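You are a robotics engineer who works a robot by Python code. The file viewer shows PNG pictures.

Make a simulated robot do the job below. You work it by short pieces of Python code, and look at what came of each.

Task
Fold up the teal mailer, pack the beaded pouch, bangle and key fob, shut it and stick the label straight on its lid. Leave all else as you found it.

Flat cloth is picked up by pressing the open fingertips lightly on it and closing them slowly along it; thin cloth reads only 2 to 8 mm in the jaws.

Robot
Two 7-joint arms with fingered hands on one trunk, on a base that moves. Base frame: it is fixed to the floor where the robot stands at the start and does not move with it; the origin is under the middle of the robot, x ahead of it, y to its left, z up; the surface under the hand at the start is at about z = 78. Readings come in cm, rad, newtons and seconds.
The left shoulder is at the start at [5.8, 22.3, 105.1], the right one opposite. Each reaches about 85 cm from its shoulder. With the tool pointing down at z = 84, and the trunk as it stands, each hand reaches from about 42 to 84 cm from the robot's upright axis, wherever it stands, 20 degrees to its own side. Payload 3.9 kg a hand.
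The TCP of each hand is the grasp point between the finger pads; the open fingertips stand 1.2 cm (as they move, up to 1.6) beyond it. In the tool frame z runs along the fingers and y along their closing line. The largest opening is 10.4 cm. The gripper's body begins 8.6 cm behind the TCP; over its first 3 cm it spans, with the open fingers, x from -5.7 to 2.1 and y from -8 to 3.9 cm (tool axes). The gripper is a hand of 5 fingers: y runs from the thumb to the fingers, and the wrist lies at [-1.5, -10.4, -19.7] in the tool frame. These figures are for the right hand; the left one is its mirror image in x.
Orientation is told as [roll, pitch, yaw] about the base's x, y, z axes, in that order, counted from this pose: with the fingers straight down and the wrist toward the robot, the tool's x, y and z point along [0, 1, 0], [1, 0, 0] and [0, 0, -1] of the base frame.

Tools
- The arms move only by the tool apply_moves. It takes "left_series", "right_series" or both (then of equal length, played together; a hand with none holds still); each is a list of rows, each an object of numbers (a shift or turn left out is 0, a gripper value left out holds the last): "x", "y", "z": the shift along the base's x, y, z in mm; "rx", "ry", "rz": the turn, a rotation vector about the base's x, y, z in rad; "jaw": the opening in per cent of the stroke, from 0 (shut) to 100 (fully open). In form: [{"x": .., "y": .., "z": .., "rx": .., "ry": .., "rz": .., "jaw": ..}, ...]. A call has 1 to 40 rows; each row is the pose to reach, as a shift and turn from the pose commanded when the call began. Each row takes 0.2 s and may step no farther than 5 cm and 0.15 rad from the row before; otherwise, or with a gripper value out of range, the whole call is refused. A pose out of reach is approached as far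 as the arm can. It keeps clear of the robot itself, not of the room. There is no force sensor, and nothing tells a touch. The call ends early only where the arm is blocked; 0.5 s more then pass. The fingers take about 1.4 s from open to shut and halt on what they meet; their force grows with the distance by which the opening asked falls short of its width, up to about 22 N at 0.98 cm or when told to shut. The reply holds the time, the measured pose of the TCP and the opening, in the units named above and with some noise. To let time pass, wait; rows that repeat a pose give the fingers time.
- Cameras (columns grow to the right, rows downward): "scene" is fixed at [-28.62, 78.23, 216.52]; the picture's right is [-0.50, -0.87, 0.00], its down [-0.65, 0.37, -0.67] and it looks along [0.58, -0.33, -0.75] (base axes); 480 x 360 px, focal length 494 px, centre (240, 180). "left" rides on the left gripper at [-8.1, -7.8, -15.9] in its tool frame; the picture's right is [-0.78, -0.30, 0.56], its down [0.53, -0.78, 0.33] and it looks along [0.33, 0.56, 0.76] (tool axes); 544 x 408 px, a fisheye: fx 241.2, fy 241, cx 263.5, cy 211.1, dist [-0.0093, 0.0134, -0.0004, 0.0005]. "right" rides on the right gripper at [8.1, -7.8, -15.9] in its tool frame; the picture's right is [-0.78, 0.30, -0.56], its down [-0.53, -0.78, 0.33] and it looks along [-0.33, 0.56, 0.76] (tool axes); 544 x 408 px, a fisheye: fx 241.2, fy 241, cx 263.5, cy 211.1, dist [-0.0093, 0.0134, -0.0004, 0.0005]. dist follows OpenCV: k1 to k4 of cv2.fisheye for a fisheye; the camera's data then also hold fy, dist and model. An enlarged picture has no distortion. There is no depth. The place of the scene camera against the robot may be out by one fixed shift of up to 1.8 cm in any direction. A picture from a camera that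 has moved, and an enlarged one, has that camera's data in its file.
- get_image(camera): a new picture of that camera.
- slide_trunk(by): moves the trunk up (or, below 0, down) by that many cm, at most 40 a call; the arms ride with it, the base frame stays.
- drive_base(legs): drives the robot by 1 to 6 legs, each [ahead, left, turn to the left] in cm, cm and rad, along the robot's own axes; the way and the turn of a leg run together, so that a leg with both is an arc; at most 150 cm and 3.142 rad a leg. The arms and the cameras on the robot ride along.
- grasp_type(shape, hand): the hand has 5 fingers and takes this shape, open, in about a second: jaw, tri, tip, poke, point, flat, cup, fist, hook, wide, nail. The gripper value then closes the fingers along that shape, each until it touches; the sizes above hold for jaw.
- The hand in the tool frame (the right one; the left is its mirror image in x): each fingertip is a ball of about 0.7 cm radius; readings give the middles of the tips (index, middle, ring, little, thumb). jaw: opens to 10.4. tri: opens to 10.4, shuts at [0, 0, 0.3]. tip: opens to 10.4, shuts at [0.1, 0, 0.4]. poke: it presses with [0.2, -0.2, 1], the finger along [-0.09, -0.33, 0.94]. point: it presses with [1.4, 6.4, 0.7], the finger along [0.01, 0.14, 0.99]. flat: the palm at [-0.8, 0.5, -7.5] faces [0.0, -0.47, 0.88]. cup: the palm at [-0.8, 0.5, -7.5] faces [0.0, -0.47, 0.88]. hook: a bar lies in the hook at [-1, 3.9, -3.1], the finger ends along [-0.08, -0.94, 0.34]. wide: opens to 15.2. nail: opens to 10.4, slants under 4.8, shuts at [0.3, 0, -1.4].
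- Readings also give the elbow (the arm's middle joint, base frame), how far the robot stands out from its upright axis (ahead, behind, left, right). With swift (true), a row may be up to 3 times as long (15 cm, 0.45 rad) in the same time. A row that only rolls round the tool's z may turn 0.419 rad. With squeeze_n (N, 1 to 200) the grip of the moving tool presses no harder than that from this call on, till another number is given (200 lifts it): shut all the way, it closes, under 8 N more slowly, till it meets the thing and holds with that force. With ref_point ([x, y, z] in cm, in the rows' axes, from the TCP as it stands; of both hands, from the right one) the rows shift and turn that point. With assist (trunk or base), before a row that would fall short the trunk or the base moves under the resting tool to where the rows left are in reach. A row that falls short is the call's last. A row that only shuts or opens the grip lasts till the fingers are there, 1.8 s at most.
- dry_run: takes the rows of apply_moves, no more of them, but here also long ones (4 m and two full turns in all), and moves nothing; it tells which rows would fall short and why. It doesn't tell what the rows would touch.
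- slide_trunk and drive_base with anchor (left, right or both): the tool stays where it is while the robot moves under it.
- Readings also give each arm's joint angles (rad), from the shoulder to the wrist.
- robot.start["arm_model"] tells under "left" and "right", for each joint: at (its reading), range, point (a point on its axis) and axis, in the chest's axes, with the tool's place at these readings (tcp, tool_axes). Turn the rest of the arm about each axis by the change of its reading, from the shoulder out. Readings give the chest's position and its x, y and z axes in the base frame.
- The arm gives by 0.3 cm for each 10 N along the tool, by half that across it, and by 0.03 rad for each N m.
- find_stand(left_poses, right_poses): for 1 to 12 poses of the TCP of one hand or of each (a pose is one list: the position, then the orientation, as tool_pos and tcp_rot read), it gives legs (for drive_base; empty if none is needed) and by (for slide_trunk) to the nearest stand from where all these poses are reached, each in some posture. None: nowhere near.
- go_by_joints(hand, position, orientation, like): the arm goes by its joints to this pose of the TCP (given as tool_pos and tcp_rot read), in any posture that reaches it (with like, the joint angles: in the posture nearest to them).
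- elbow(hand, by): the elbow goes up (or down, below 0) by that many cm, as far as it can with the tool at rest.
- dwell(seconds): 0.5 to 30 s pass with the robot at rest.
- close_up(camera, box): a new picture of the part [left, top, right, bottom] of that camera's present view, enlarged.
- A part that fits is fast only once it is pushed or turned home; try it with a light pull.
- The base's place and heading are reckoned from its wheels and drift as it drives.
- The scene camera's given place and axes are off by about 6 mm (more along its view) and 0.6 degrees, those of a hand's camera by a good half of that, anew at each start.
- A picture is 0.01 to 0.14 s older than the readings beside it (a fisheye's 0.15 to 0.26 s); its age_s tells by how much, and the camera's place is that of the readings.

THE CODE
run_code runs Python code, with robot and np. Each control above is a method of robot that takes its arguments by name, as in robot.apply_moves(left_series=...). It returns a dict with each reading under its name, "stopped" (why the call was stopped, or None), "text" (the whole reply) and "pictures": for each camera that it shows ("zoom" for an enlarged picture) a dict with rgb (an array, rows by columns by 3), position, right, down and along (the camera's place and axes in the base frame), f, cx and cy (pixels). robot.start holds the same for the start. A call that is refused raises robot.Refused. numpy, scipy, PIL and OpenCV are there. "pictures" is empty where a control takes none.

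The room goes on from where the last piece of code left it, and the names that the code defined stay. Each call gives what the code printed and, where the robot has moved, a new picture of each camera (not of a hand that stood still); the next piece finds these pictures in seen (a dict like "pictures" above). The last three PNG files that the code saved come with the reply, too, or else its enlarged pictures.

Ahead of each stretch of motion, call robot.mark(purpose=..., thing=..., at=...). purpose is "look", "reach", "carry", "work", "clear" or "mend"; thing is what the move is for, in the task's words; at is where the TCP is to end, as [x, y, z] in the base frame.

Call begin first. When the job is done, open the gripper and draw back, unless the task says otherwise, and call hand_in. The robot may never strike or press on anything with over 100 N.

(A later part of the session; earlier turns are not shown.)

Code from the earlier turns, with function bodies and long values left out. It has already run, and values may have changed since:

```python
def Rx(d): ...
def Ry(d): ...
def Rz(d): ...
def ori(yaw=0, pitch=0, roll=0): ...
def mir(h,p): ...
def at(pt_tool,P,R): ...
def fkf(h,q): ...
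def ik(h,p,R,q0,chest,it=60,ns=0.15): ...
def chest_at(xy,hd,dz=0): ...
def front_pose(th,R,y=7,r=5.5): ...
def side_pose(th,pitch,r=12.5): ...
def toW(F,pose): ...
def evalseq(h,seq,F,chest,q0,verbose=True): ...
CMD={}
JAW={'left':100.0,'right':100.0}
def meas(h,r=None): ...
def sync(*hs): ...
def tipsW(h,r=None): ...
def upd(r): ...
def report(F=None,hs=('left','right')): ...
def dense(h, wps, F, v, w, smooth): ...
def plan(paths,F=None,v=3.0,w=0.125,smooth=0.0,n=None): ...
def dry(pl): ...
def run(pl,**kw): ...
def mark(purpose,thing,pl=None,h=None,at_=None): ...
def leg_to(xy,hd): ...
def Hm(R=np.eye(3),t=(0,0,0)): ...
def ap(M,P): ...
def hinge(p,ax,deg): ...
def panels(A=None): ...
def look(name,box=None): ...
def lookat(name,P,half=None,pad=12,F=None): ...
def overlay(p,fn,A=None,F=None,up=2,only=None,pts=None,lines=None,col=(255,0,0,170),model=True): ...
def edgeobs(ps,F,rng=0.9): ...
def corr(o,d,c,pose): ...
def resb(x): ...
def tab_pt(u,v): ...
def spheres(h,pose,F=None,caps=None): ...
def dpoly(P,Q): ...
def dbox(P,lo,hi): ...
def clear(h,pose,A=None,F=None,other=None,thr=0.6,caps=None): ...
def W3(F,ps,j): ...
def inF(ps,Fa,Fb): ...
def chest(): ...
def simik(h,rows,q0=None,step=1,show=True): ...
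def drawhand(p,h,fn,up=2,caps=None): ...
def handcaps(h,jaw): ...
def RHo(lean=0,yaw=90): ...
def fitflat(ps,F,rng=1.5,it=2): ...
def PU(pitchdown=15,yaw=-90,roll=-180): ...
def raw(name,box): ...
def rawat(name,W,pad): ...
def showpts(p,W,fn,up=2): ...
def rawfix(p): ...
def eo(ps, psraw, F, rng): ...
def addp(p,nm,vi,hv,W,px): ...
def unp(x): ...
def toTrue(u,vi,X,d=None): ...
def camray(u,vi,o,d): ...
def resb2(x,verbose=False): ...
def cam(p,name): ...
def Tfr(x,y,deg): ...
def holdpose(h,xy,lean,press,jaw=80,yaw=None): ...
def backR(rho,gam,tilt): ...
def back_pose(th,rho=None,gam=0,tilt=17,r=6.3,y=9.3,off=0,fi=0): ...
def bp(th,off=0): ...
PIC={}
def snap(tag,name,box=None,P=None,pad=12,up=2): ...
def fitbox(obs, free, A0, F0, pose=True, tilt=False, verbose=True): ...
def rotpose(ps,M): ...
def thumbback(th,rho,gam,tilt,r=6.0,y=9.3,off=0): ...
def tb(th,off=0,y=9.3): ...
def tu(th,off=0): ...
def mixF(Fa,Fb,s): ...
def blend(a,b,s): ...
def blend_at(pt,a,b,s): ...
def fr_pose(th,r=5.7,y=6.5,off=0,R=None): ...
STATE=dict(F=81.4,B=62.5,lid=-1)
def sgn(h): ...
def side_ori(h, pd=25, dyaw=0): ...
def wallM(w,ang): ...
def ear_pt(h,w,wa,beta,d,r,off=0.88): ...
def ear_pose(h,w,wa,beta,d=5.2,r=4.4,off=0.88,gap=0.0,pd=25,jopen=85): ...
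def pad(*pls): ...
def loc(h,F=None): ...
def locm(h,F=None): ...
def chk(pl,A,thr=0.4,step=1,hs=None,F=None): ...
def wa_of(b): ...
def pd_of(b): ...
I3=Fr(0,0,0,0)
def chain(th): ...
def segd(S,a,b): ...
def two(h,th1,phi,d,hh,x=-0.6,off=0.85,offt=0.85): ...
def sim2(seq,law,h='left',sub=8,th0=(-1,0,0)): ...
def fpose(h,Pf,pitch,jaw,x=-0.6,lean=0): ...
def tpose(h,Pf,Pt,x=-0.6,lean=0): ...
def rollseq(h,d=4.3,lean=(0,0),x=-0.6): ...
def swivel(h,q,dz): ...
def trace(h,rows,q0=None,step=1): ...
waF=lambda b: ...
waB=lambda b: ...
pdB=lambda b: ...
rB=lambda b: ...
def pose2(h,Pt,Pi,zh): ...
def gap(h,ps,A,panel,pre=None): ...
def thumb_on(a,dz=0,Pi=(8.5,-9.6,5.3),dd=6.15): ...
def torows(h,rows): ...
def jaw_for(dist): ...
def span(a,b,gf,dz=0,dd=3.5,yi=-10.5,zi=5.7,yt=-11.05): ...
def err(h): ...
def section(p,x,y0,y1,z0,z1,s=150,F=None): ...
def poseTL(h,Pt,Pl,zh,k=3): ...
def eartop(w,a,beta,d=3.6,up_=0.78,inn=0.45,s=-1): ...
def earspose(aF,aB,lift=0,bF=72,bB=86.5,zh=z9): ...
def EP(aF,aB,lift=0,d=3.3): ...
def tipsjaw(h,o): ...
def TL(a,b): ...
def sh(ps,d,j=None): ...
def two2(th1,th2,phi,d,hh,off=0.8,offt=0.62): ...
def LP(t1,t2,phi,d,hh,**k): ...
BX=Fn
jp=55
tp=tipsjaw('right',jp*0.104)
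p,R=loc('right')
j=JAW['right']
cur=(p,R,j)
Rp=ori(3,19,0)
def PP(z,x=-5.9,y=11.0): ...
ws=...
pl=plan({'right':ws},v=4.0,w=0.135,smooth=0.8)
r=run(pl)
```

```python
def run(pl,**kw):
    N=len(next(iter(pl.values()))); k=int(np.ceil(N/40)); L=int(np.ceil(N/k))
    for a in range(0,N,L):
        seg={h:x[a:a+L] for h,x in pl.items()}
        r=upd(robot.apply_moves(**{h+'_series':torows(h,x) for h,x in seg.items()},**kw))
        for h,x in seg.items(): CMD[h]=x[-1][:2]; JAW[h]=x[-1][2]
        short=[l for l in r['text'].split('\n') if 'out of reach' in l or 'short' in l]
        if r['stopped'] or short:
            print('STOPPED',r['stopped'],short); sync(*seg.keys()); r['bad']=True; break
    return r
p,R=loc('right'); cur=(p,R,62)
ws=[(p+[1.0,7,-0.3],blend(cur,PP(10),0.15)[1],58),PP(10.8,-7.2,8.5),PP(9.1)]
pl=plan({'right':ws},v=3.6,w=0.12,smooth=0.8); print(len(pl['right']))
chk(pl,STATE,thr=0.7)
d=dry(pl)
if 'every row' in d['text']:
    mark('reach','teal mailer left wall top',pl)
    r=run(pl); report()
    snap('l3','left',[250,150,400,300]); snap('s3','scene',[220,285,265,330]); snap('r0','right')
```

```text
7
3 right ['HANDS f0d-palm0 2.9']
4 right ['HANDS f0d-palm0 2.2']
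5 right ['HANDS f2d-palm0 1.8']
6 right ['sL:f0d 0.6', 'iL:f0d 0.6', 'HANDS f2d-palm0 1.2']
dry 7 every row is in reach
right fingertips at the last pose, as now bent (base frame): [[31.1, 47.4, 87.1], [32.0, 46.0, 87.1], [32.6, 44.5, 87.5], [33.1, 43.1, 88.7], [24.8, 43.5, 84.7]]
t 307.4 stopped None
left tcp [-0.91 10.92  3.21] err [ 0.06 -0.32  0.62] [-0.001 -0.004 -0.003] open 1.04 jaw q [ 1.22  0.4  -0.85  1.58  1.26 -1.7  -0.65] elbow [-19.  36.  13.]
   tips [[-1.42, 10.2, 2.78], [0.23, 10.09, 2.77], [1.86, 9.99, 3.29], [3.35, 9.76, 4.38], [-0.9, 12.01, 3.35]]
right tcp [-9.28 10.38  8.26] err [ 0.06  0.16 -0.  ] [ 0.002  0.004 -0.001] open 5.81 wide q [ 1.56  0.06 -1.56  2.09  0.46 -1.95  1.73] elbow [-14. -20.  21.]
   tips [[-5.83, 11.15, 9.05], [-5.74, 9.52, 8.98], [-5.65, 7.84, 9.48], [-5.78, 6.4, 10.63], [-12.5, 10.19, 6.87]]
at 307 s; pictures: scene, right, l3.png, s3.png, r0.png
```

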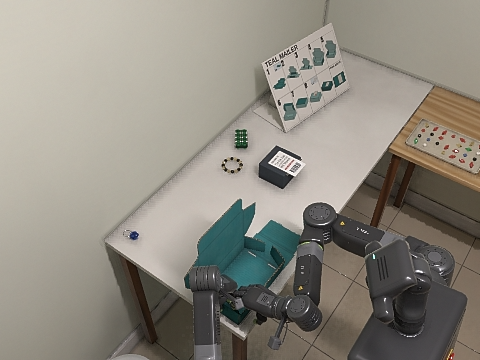

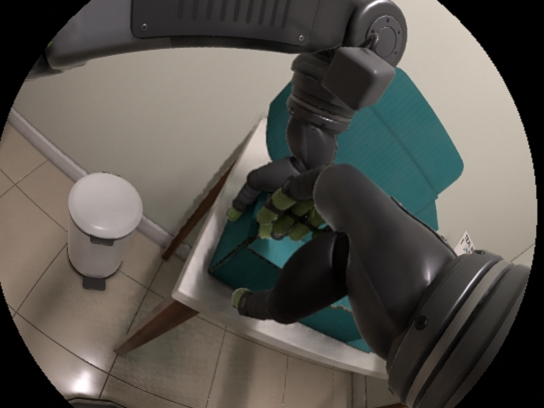

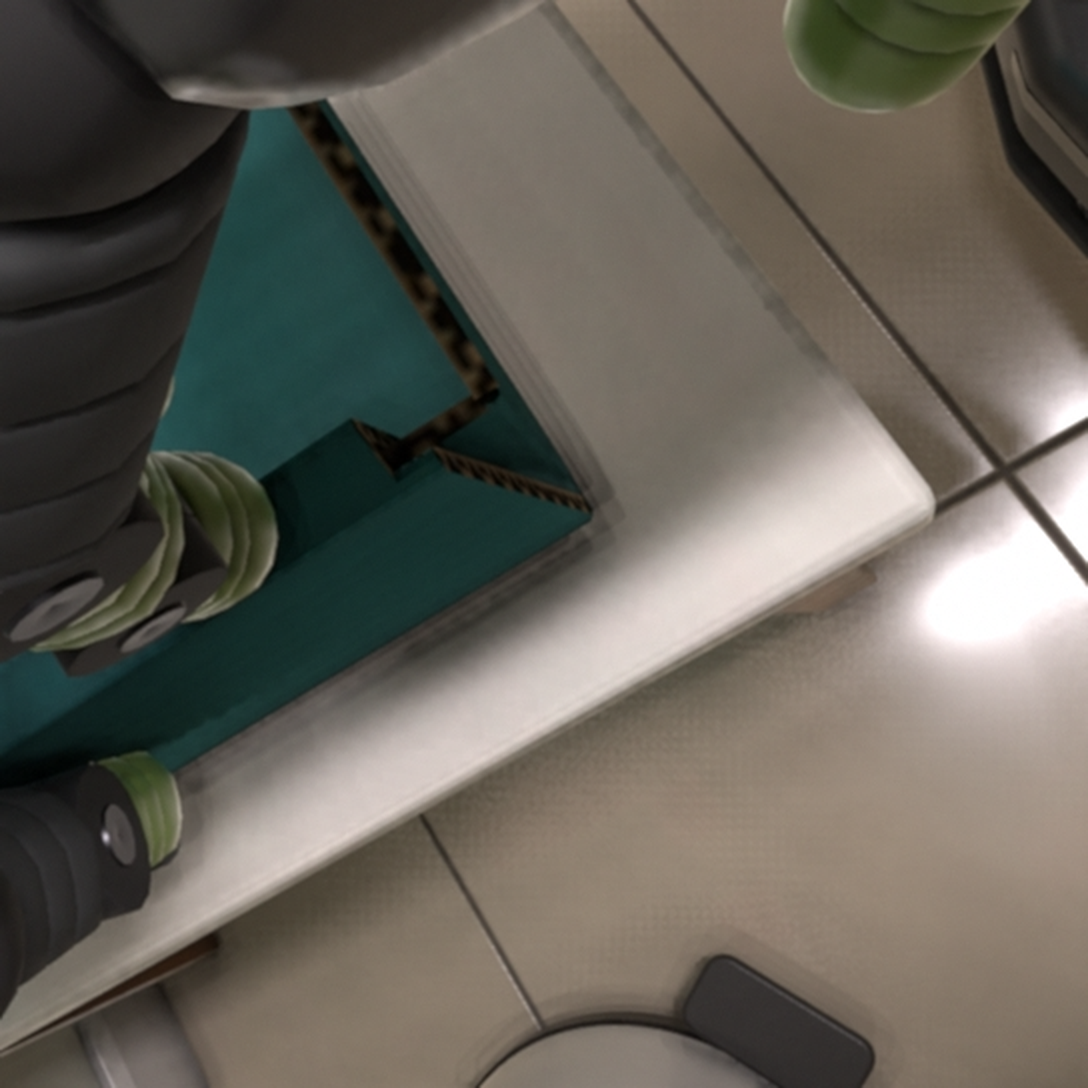

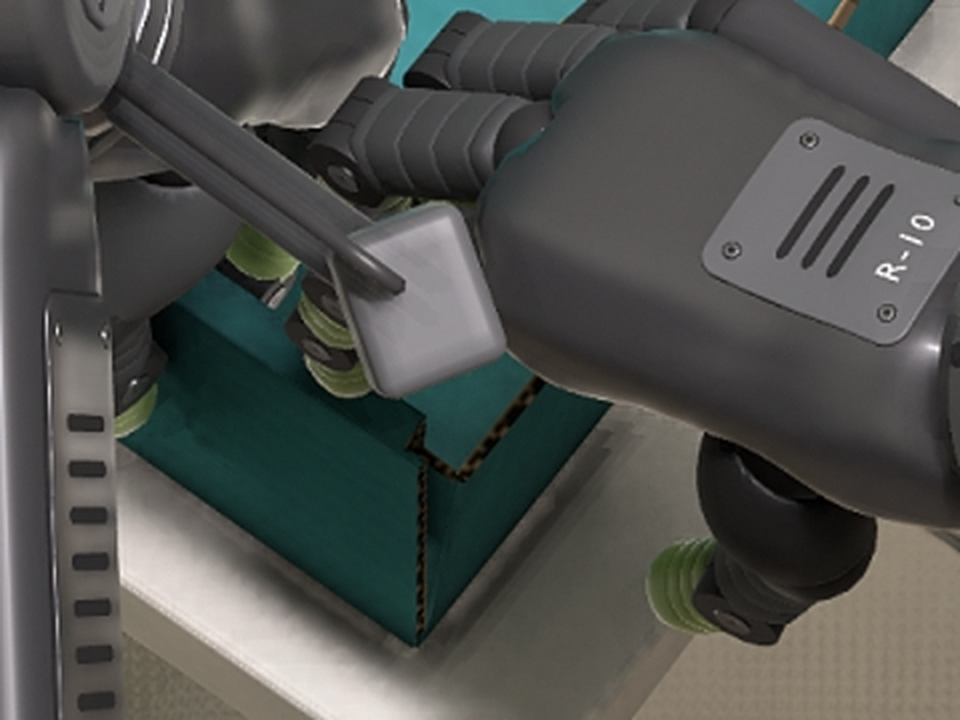

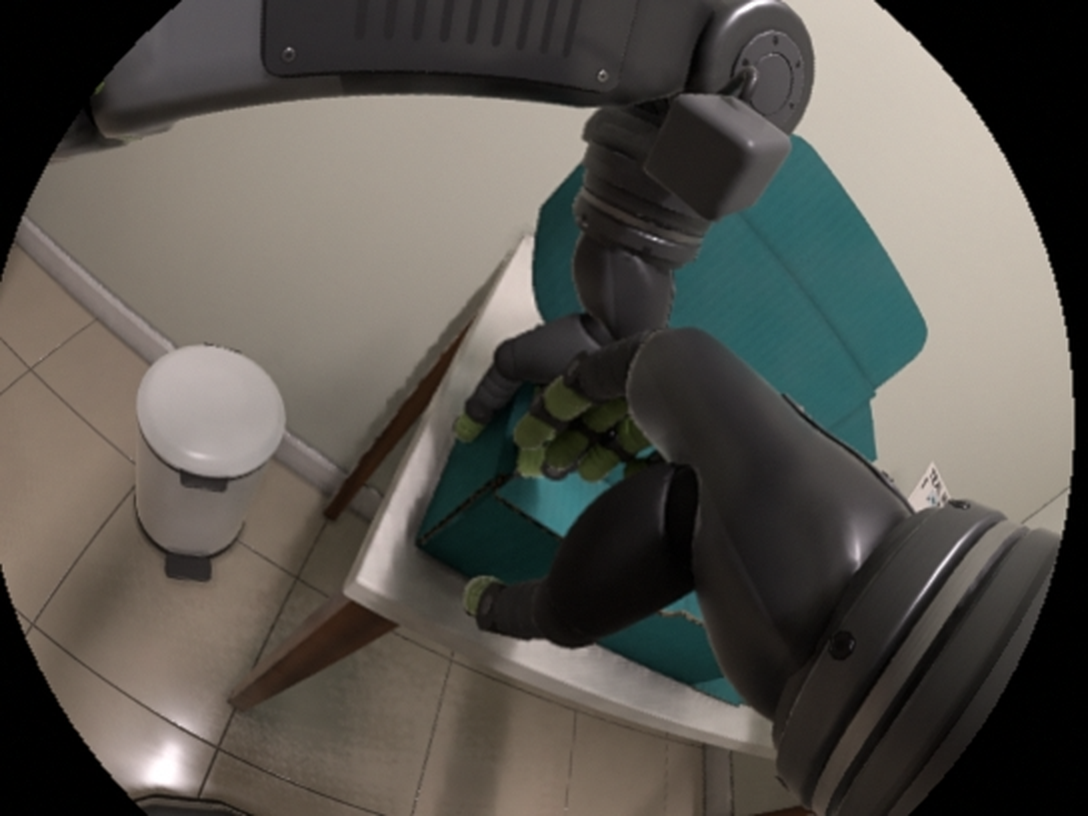

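```python
pl=plan({'right':[PP(8.5,-5.9,10.85),PP(7.25,-5.9,10.85)]},n=4)
mark('work','teal mailer left wall top',pl)
r=run(pl); report()
snap('l3','left',[270,170,370,270]); snap('s3','scene',[228,298,258,328]); snap('r0','right',[200,190,300,290])
```

```text
t 308.7 stopped None
left tcp [-0.91 10.92  3.26] err [ 0.07 -0.32  0.67] [-0.002 -0.007 -0.002] open 1.03 jaw q [ 1.22  0.4  -0.85  1.58  1.26 -1.69 -0.66] elbow [-19.  36.  13.]
   tips [[-1.41, 10.2, 2.83], [0.24, 10.09, 2.82], [1.87, 9.99, 3.35], [3.35, 9.76, 4.44], [-0.89, 12.0, 3.4]]
right tcp [-9.55 10.28  7.35] err [-0.21  0.21  0.94] [ 0.012 -0.023  0.002] open 5.82 wide q [ 1.54  0.07 -1.6   2.1   0.4  -1.94  1.75] elbow [-14. -20.  20.]
   tips [[-5.85, 11.01, 8.34], [-6.03, 9.43, 8.15], [-5.95, 7.74, 8.64], [-6.11, 6.29, 9.78], [-12.73, 10.1, 5.87]]
at 309 s; pictures: scene, right, l3.png, s3.png, r0.png
```

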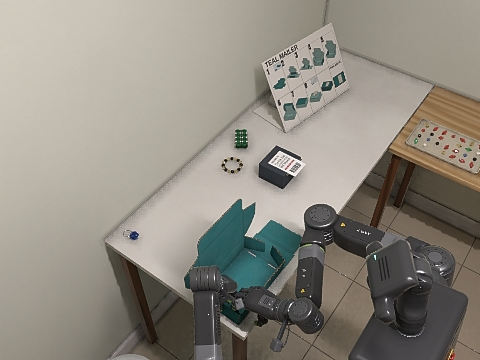

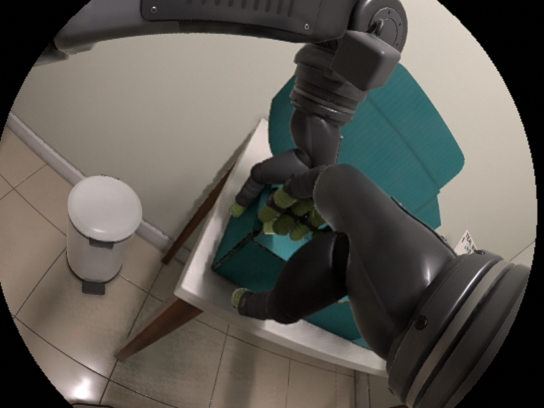

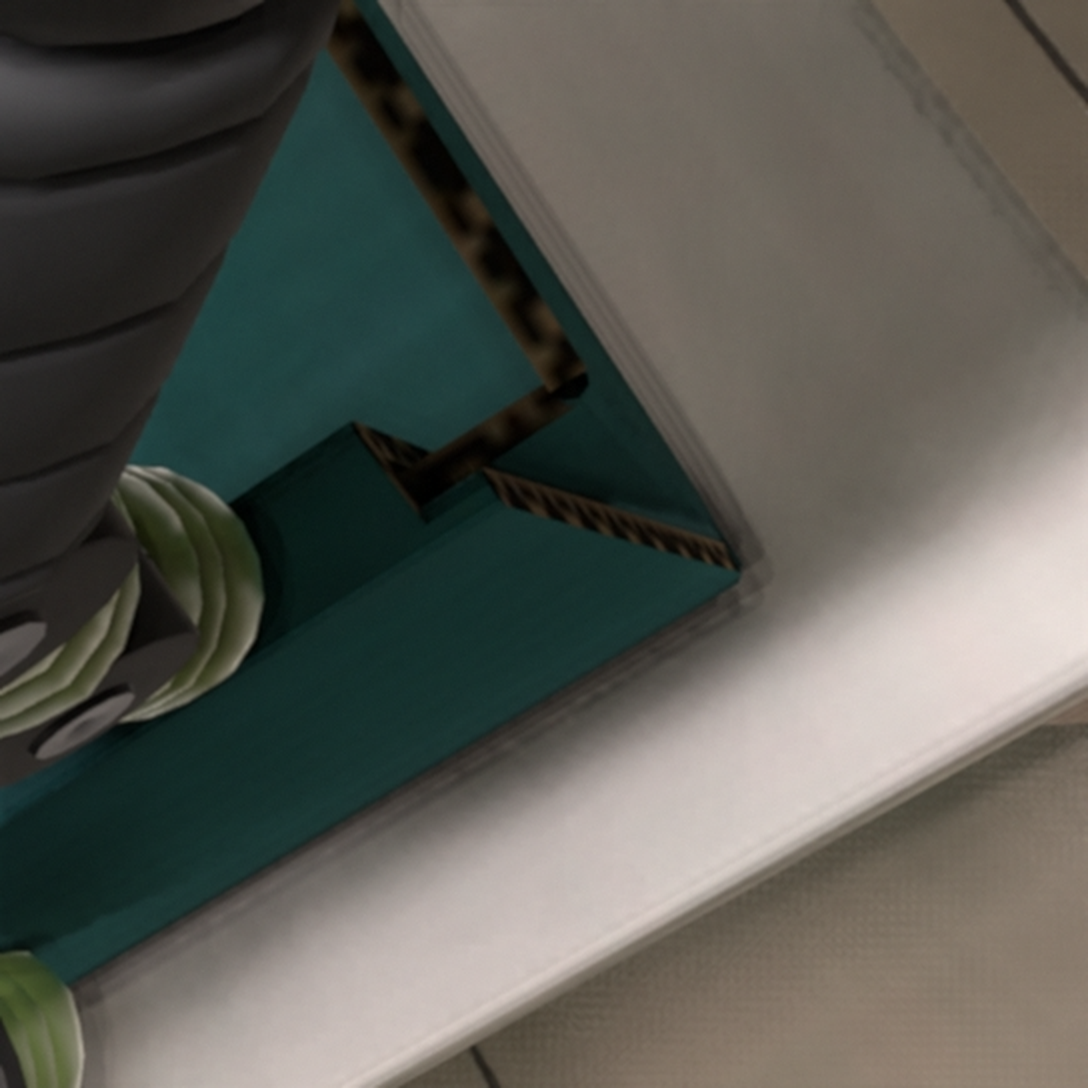

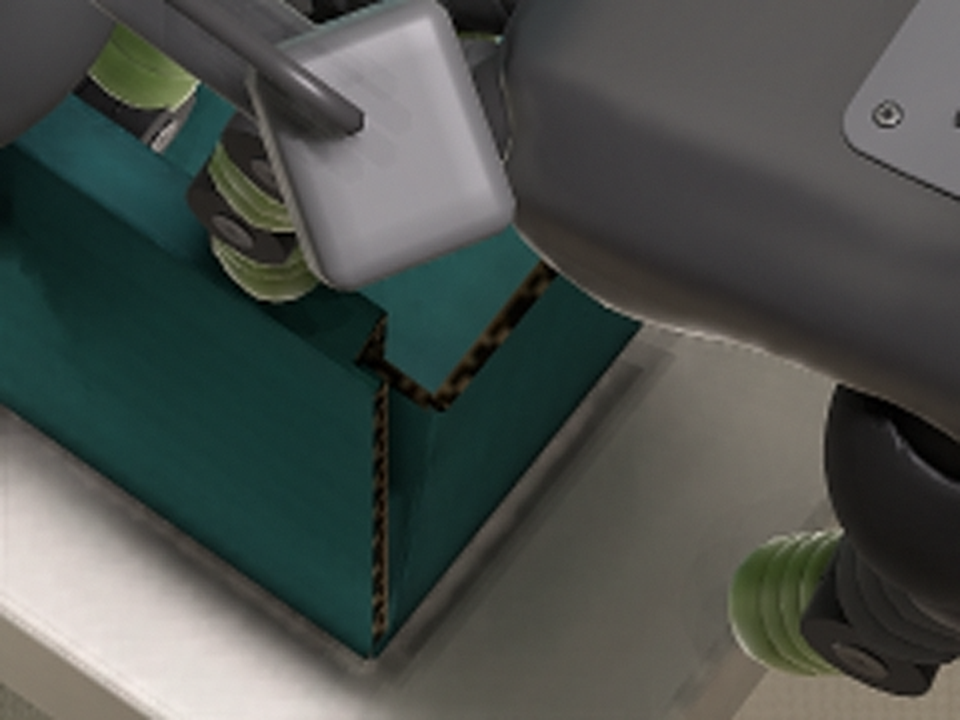

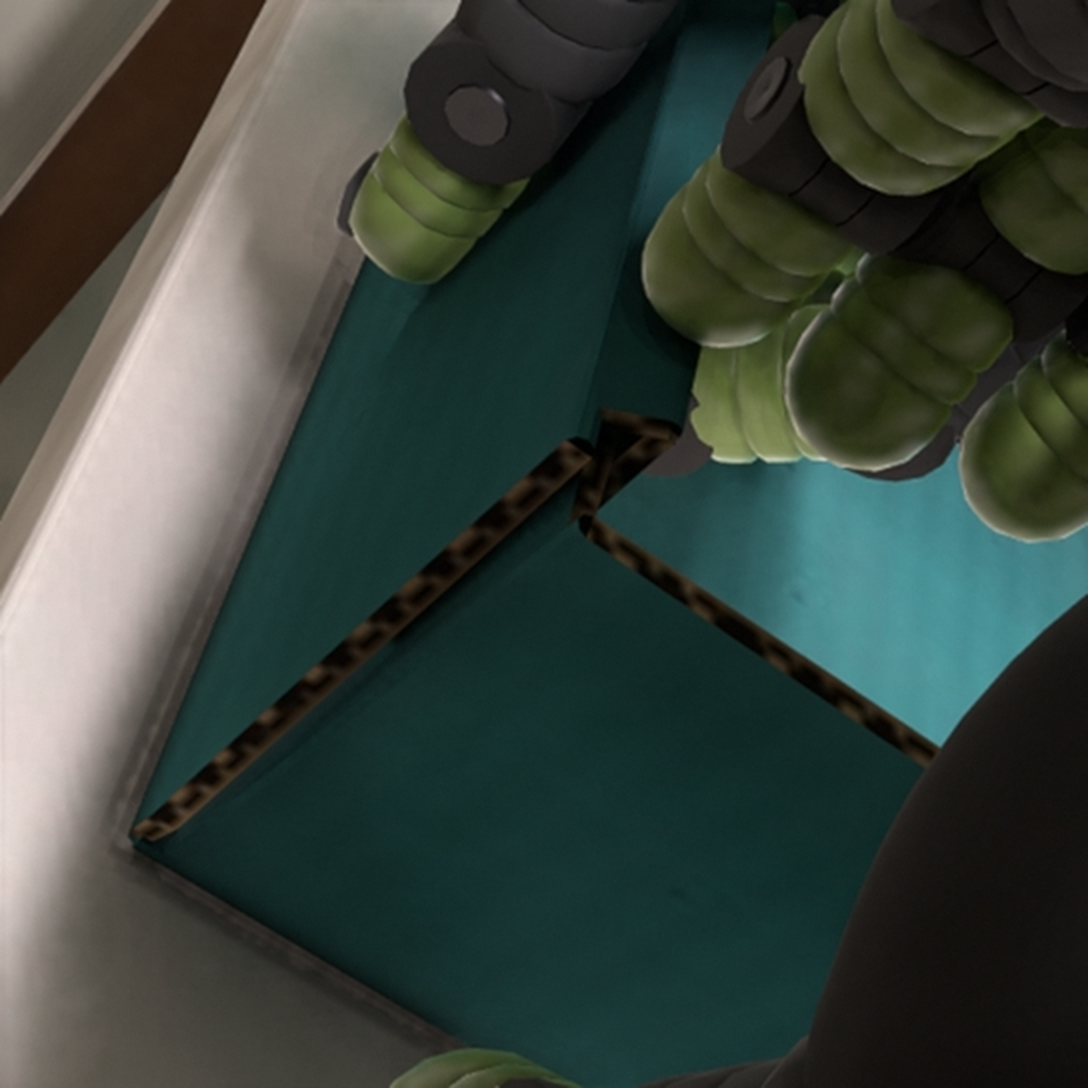

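```python
snap('r1','right',[244,220,270,246])
overlay(PIC['r1'],'o0.png',dict(STATE,oL=90,sL=90,iL=90),only=['oL','sL','iL','eFL','F'])
overlay(PIC['r1'],'o1.png',dict(STATE,oL=90,sL=65,iL=115),only=['oL','sL','iL','eFL','F'])
```

```text
at 309 s; pictures: r1.png, o0.png, o1.png
```

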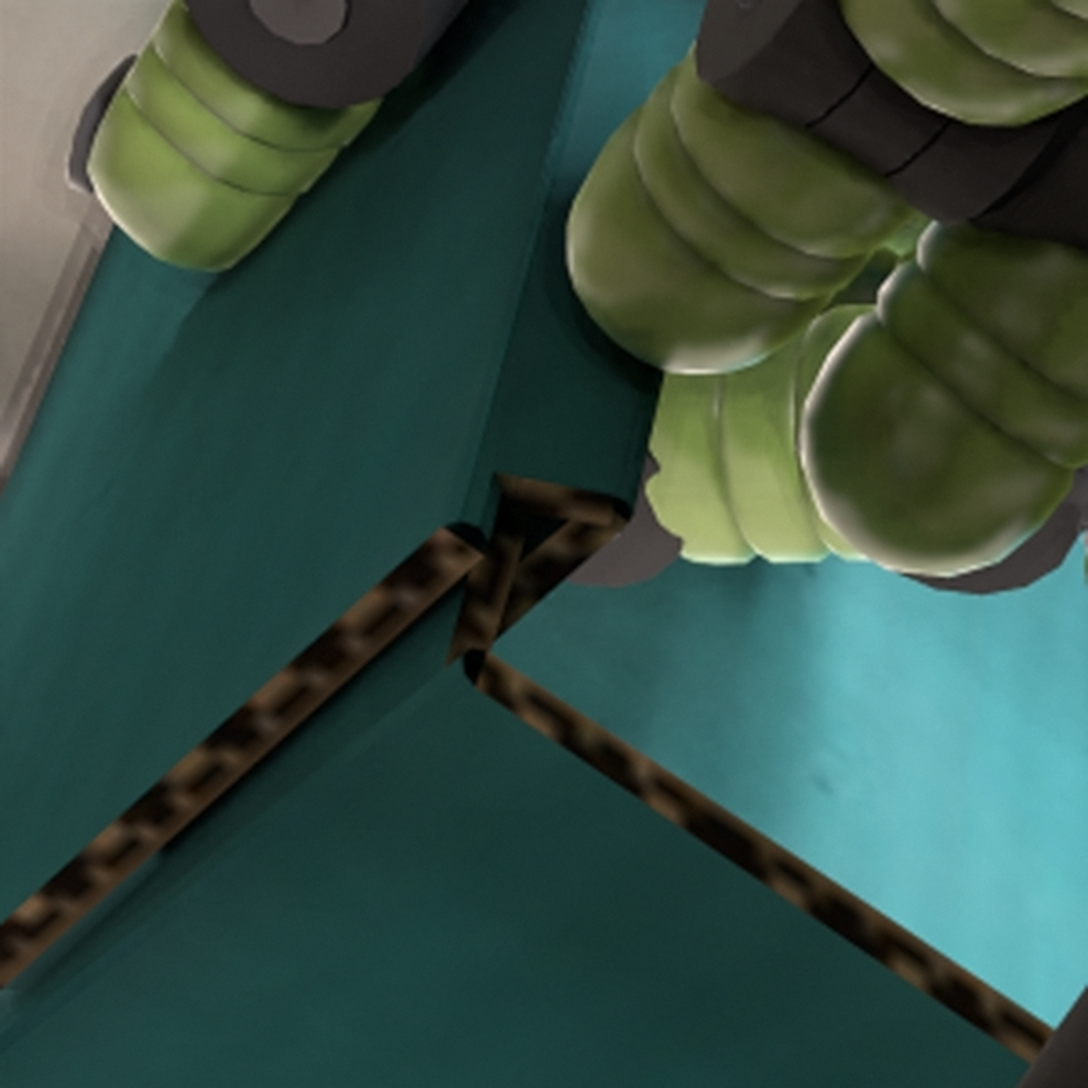

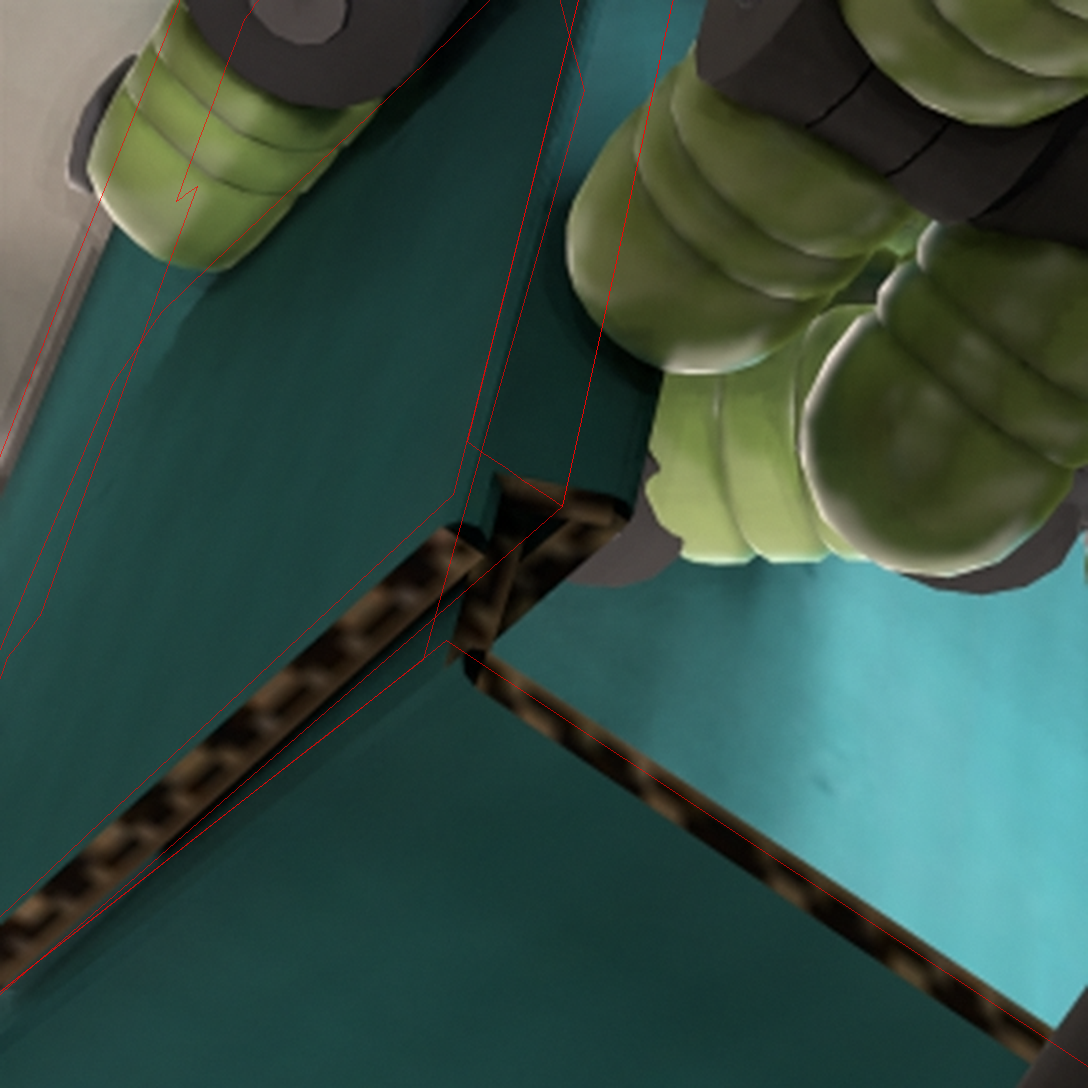

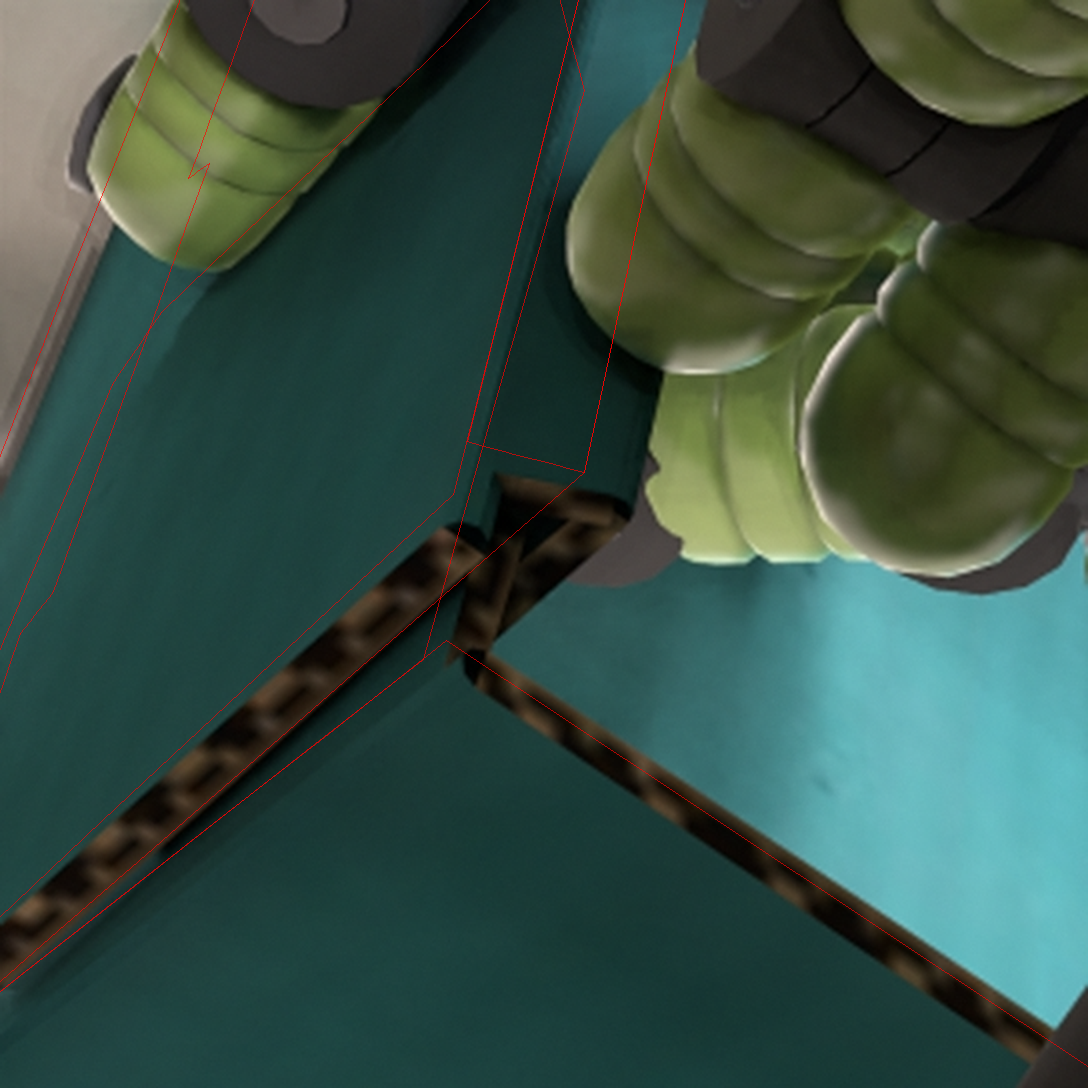

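```python
othL=(*meas('left'),6); N2,S2,r2=spheres('left',othL)
for jaw,pitch,yaw in [(20,36,3),(20,42,3),(25,42,0),(25,36,0),(15,45,0),(20,42,-8)]:
    tq=tipsjaw('right',jaw*0.104); R=ori(yaw,pitch,0)
    ps=at(tq[4],[-7.6,10.35,6.3],R); P=ps[0]+tq@R.T
    N,S,r_=spheres('right',(ps[0],R,jaw),I3); D=(np.linalg.norm(S[:,None]-S2,axis=-1)-r_[:,None]-r2); i,j=np.unravel_index(D.argmin(),D.shape)
    print(jaw,pitch,yaw,P[0].round(2),round(D[i,j],1),N[i],N2[j],(ps[0]+R@np.array([-1.5,-10.4,-19.7])).round(0),clear('right',W3(BX,(ps[0]-[0.7,0,0],R),jaw),dict(STATE,F=90),thr=0.3))
```

```text
20 36 3 [-4.69 11.1   8.32] -0.0 f2m palm0 [-26.   8.  17.] ['F:td -0.1', 'oL:f0d 0.1', 'sL:f0d -0.2', 'iL:f0d -0.2']
20 42 3 [-4.92 11.09  8.61] 0.4 f2m palm0 [-27.   8.  15.] ['F:td -0.1', 'sL:f0d 0.1', 'iL:f0d 0.1']
25 42 0 [-4.5  10.95  8.96] 0.2 f2d palm0 [-27.   9.  16.] ['F:td -0.1']
25 36 0 [-4.23 10.95  8.62] -0.2 f2m palm0 [-26.   9.  18.] ['F:td -0.1', 'sL:f0d 0.1', 'iL:f0d 0.1']
15 45 0 [-5.37 10.95  8.39] 1.0 f1m palm0 [-28.   9.  14.] ['F:td -0.1', 'oL:f0d 0.2', 'sL:f0d -0.1', 'iL:f0d -0.1']
20 42 -8 [-4.82 10.57  8.61] 0.6 f1m palm0 [-27.  12.  15.] ['F:td -0.1', 'sL:f0d 0.2', 'iL:f0d 0.2']
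at 309 s; pictures: none, as the robot has not moved
```

```python
jq=15; tq=tipsjaw('right',jq*0.104); Rq=ori(0,45,0)
def TP(x,z,y=10.25): return at(tq[4],[x,y,z],Rq)+(jq,)
ws=[PP(9.0,-6.2,10.85),TP(-9.7,7.0),TP(-9.2,6.85)]
pl=plan({'right':ws},v=1.6,w=0.1,smooth=0.4); print(len(pl['right']))
ex=[W3(BX,TP(x,6.8)[:2],jq) for x in (-8.7,-8.1,-7.6,-7.6,-8.25)]
pl['right']+=ex
chk(pl,STATE,thr=0.2)
d=dry(pl)
if 'every row' in d['text']:
    mark('mend','teal mailer front wall',pl)
    r=run(pl); report()
    snap('l3','left',[270,170,370,270]); snap('s3','scene',[228,298,258,328]); snap('r0','right',[200,180,320,300])
```

```text
8
0 right ['eFL:f0d 0.1', 'oL:f0d -0.0', 'sL:f0d -0.5', 'iL:f0d -0.5', 'HANDS f2m-palm0 1.3']
1 right ['HANDS f2d-palm0 1.6']
2 right ['HANDS f2d-palm0 1.9']
3 right ['HANDS f2d-palm0 2.2']
4 right ['HANDS f1m-palm0 2.5']
5 right ['HANDS f1m-palm0 2.7']
6 right ['HANDS f1m-palm0 2.8']
7 right ['F:td -0.0', 'HANDS f1m-palm0 2.5']
8 right ['F:td -0.5', 'HANDS f1m-palm0 2.0']
9 right ['F:td -0.7', 'eFL:td 0.2', 'HANDS f1m-palm0 1.4']
10 right ['F:td -0.9', 'eFL:td 0.1', 'iL:td -0.1', 'HANDS f1m-palm0 0.9']
11 right ['F:td -0.9', 'eFL:td 0.1', 'iL:td -0.1', 'HANDS f1m-palm0 0.9']
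12 right ['F:td -0.8', 'eFL:td 0.2', 'HANDS f1m-palm0 1.6']
dry 13 every row is in reach
right fingertips at the last pose, as now bent (base frame): [[32.4, 47.8, 88.5], [32.9, 46.2, 88.4], [33.4, 44.7, 88.7], [33.4, 43.0, 89.7], [27.8, 45.1, 83.4]]
t 311.9 stopped None
left tcp [-0.79 10.92  3.26] err [ 0.18 -0.32  0.67] [-0.003 -0.007 -0.002] open 0.98 jaw q [ 1.22  0.4  -0.86  1.58  1.27 -1.68 -0.66] elbow [-19.  36.  13.]
   tips [[-1.3, 10.2, 2.83], [0.35, 10.1, 2.82], [2.01, 9.98, 3.2], [3.46, 9.77, 4.44], [-0.78, 12.01, 3.4]]
right tcp [-7.25 10.31  7.99] err [ 0.09  0.06 -0.12] [ 0.001  0.002 -0.005] open 1.47 wide q [ 1.92 -0.19 -2.12  2.05  0.42 -2.01  2.34] elbow [-15. -12.  32.]
   tips [[-6.01, 10.9, 8.7], [-5.87, 9.27, 8.79], [-6.35, 7.64, 8.87], [-7.01, 6.15, 9.95], [-8.2, 10.48, 6.74]]
at 312 s; pictures: scene, right, l3.png, s3.png, r0.png
```

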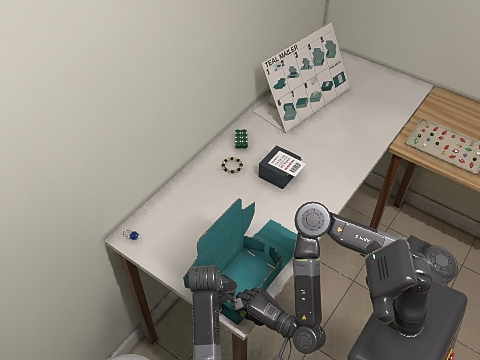

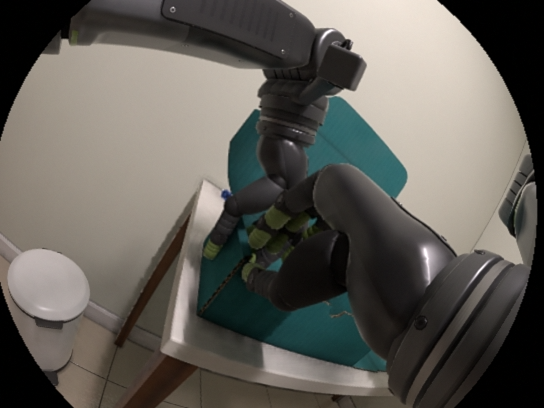

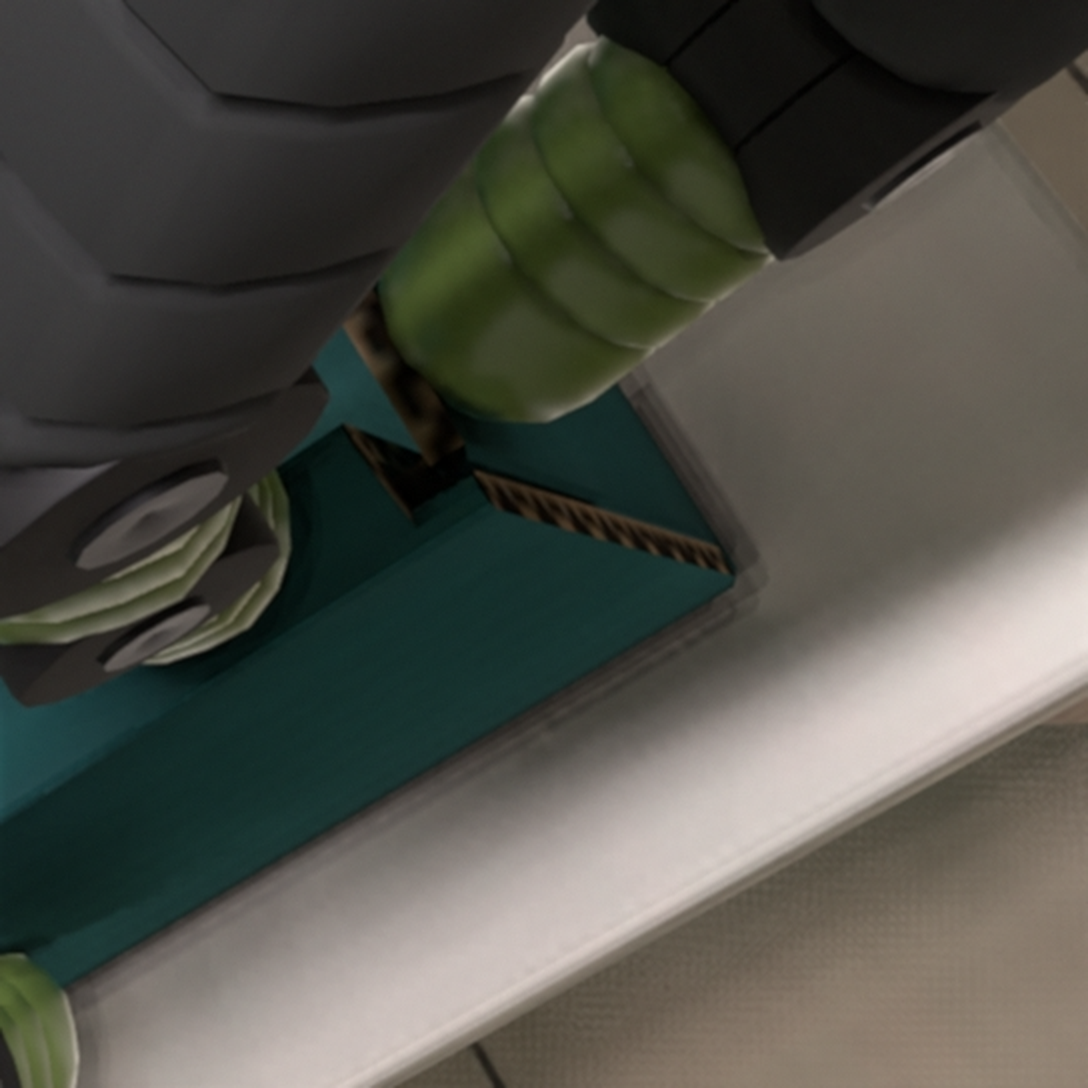

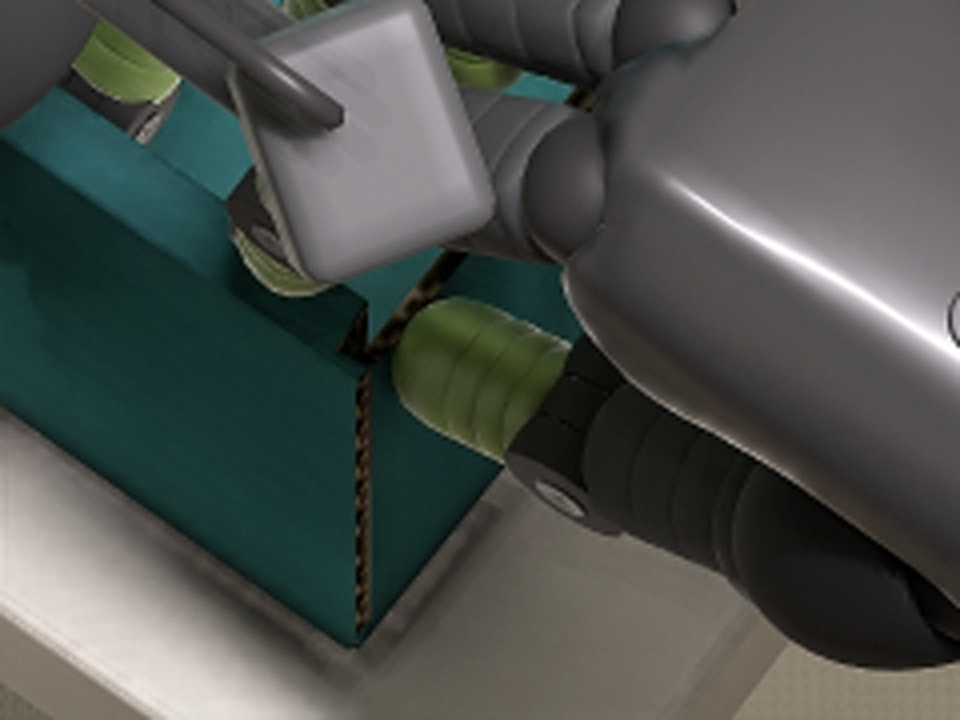

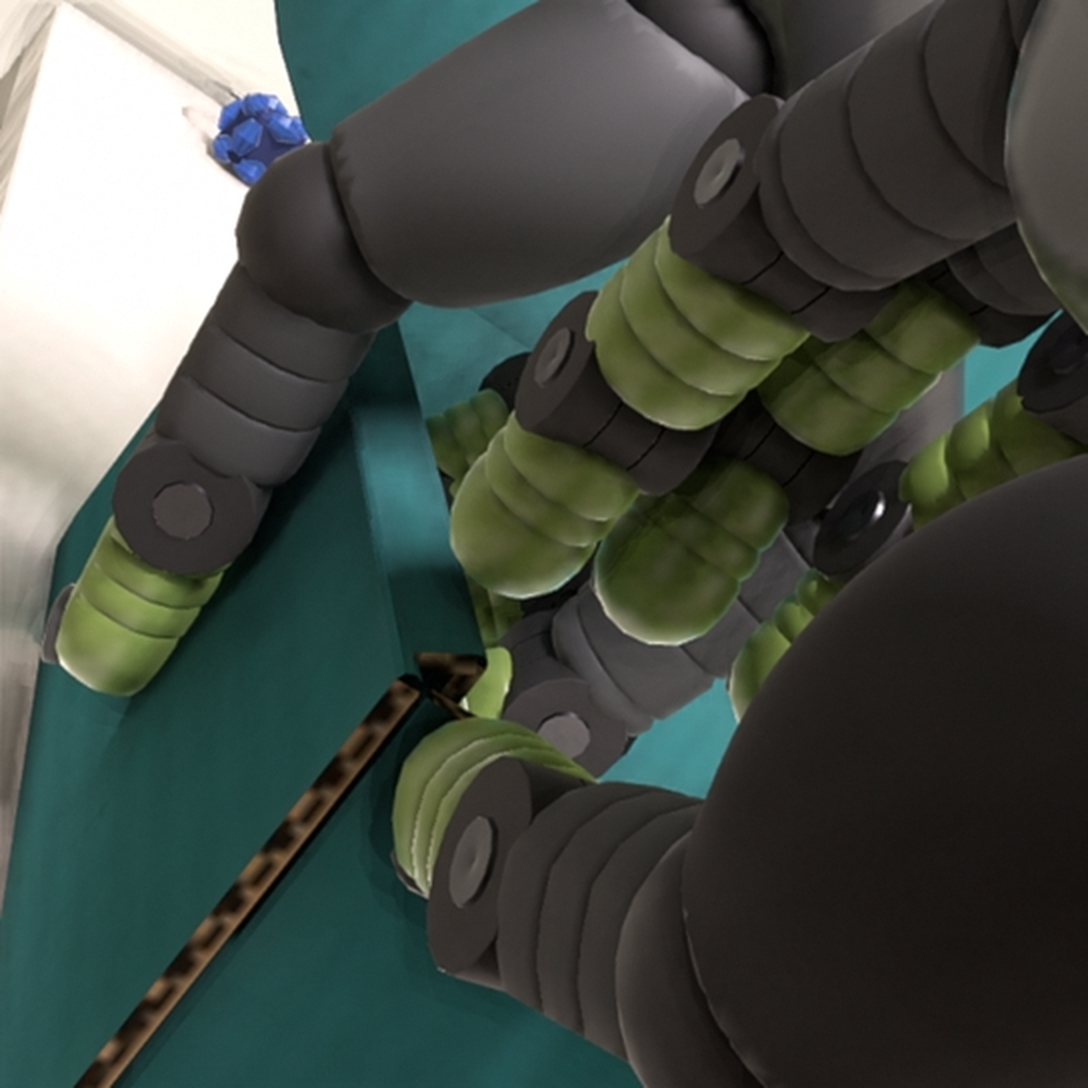

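```python
pl=plan({'right':[TP(-8.3,5.35,10.25)]},n=4)
d=dry(pl)
if 'every row' in d['text']:
    mark('work','teal mailer left wall top',pl)
    r=run(pl); report()
    snap('l3','left',[270,170,370,270]); snap('s3','scene',[228,298,258,328]); snap('r0','right',[230,215,280,265])
```

```text
dry 4 every row is in reach
right fingertips at the last pose, as now bent (base frame): [[30.7, 47.1, 85.3], [31.5, 45.6, 85.4], [31.8, 43.9, 85.6], [31.8, 42.3, 86.6], [29.0, 45.8, 83.3]]
t 313.2 stopped None
left tcp [-0.81 10.92  3.25] err [ 0.17 -0.32  0.66] [-0.004 -0.008 -0.   ] open 0.98 jaw q [ 1.23  0.4  -0.86  1.58  1.27 -1.69 -0.65] elbow [-19.  36.  13.]
   tips [[-1.31, 10.2, 2.82], [0.34, 10.09, 2.82], [2.0, 9.98, 3.19], [3.45, 9.77, 4.44], [-0.8, 12.0, 3.39]]
right tcp [-7.46 10.41  7.04] err [-0.08  0.16  0.38] [ 0.008 -0.008 -0.003] open 1.66 wide q [ 1.91 -0.21 -2.14  2.05  0.42 -2.02  2.37] elbow [-15. -11.  31.]
   tips [[-5.75, 11.07, 8.16], [-6.1, 9.36, 7.85], [-6.46, 7.68, 8.06], [-7.04, 6.2, 9.18], [-8.39, 10.39, 5.72]]
at 313 s; pictures: scene, right, l3.png, s3.png, r0.png
```

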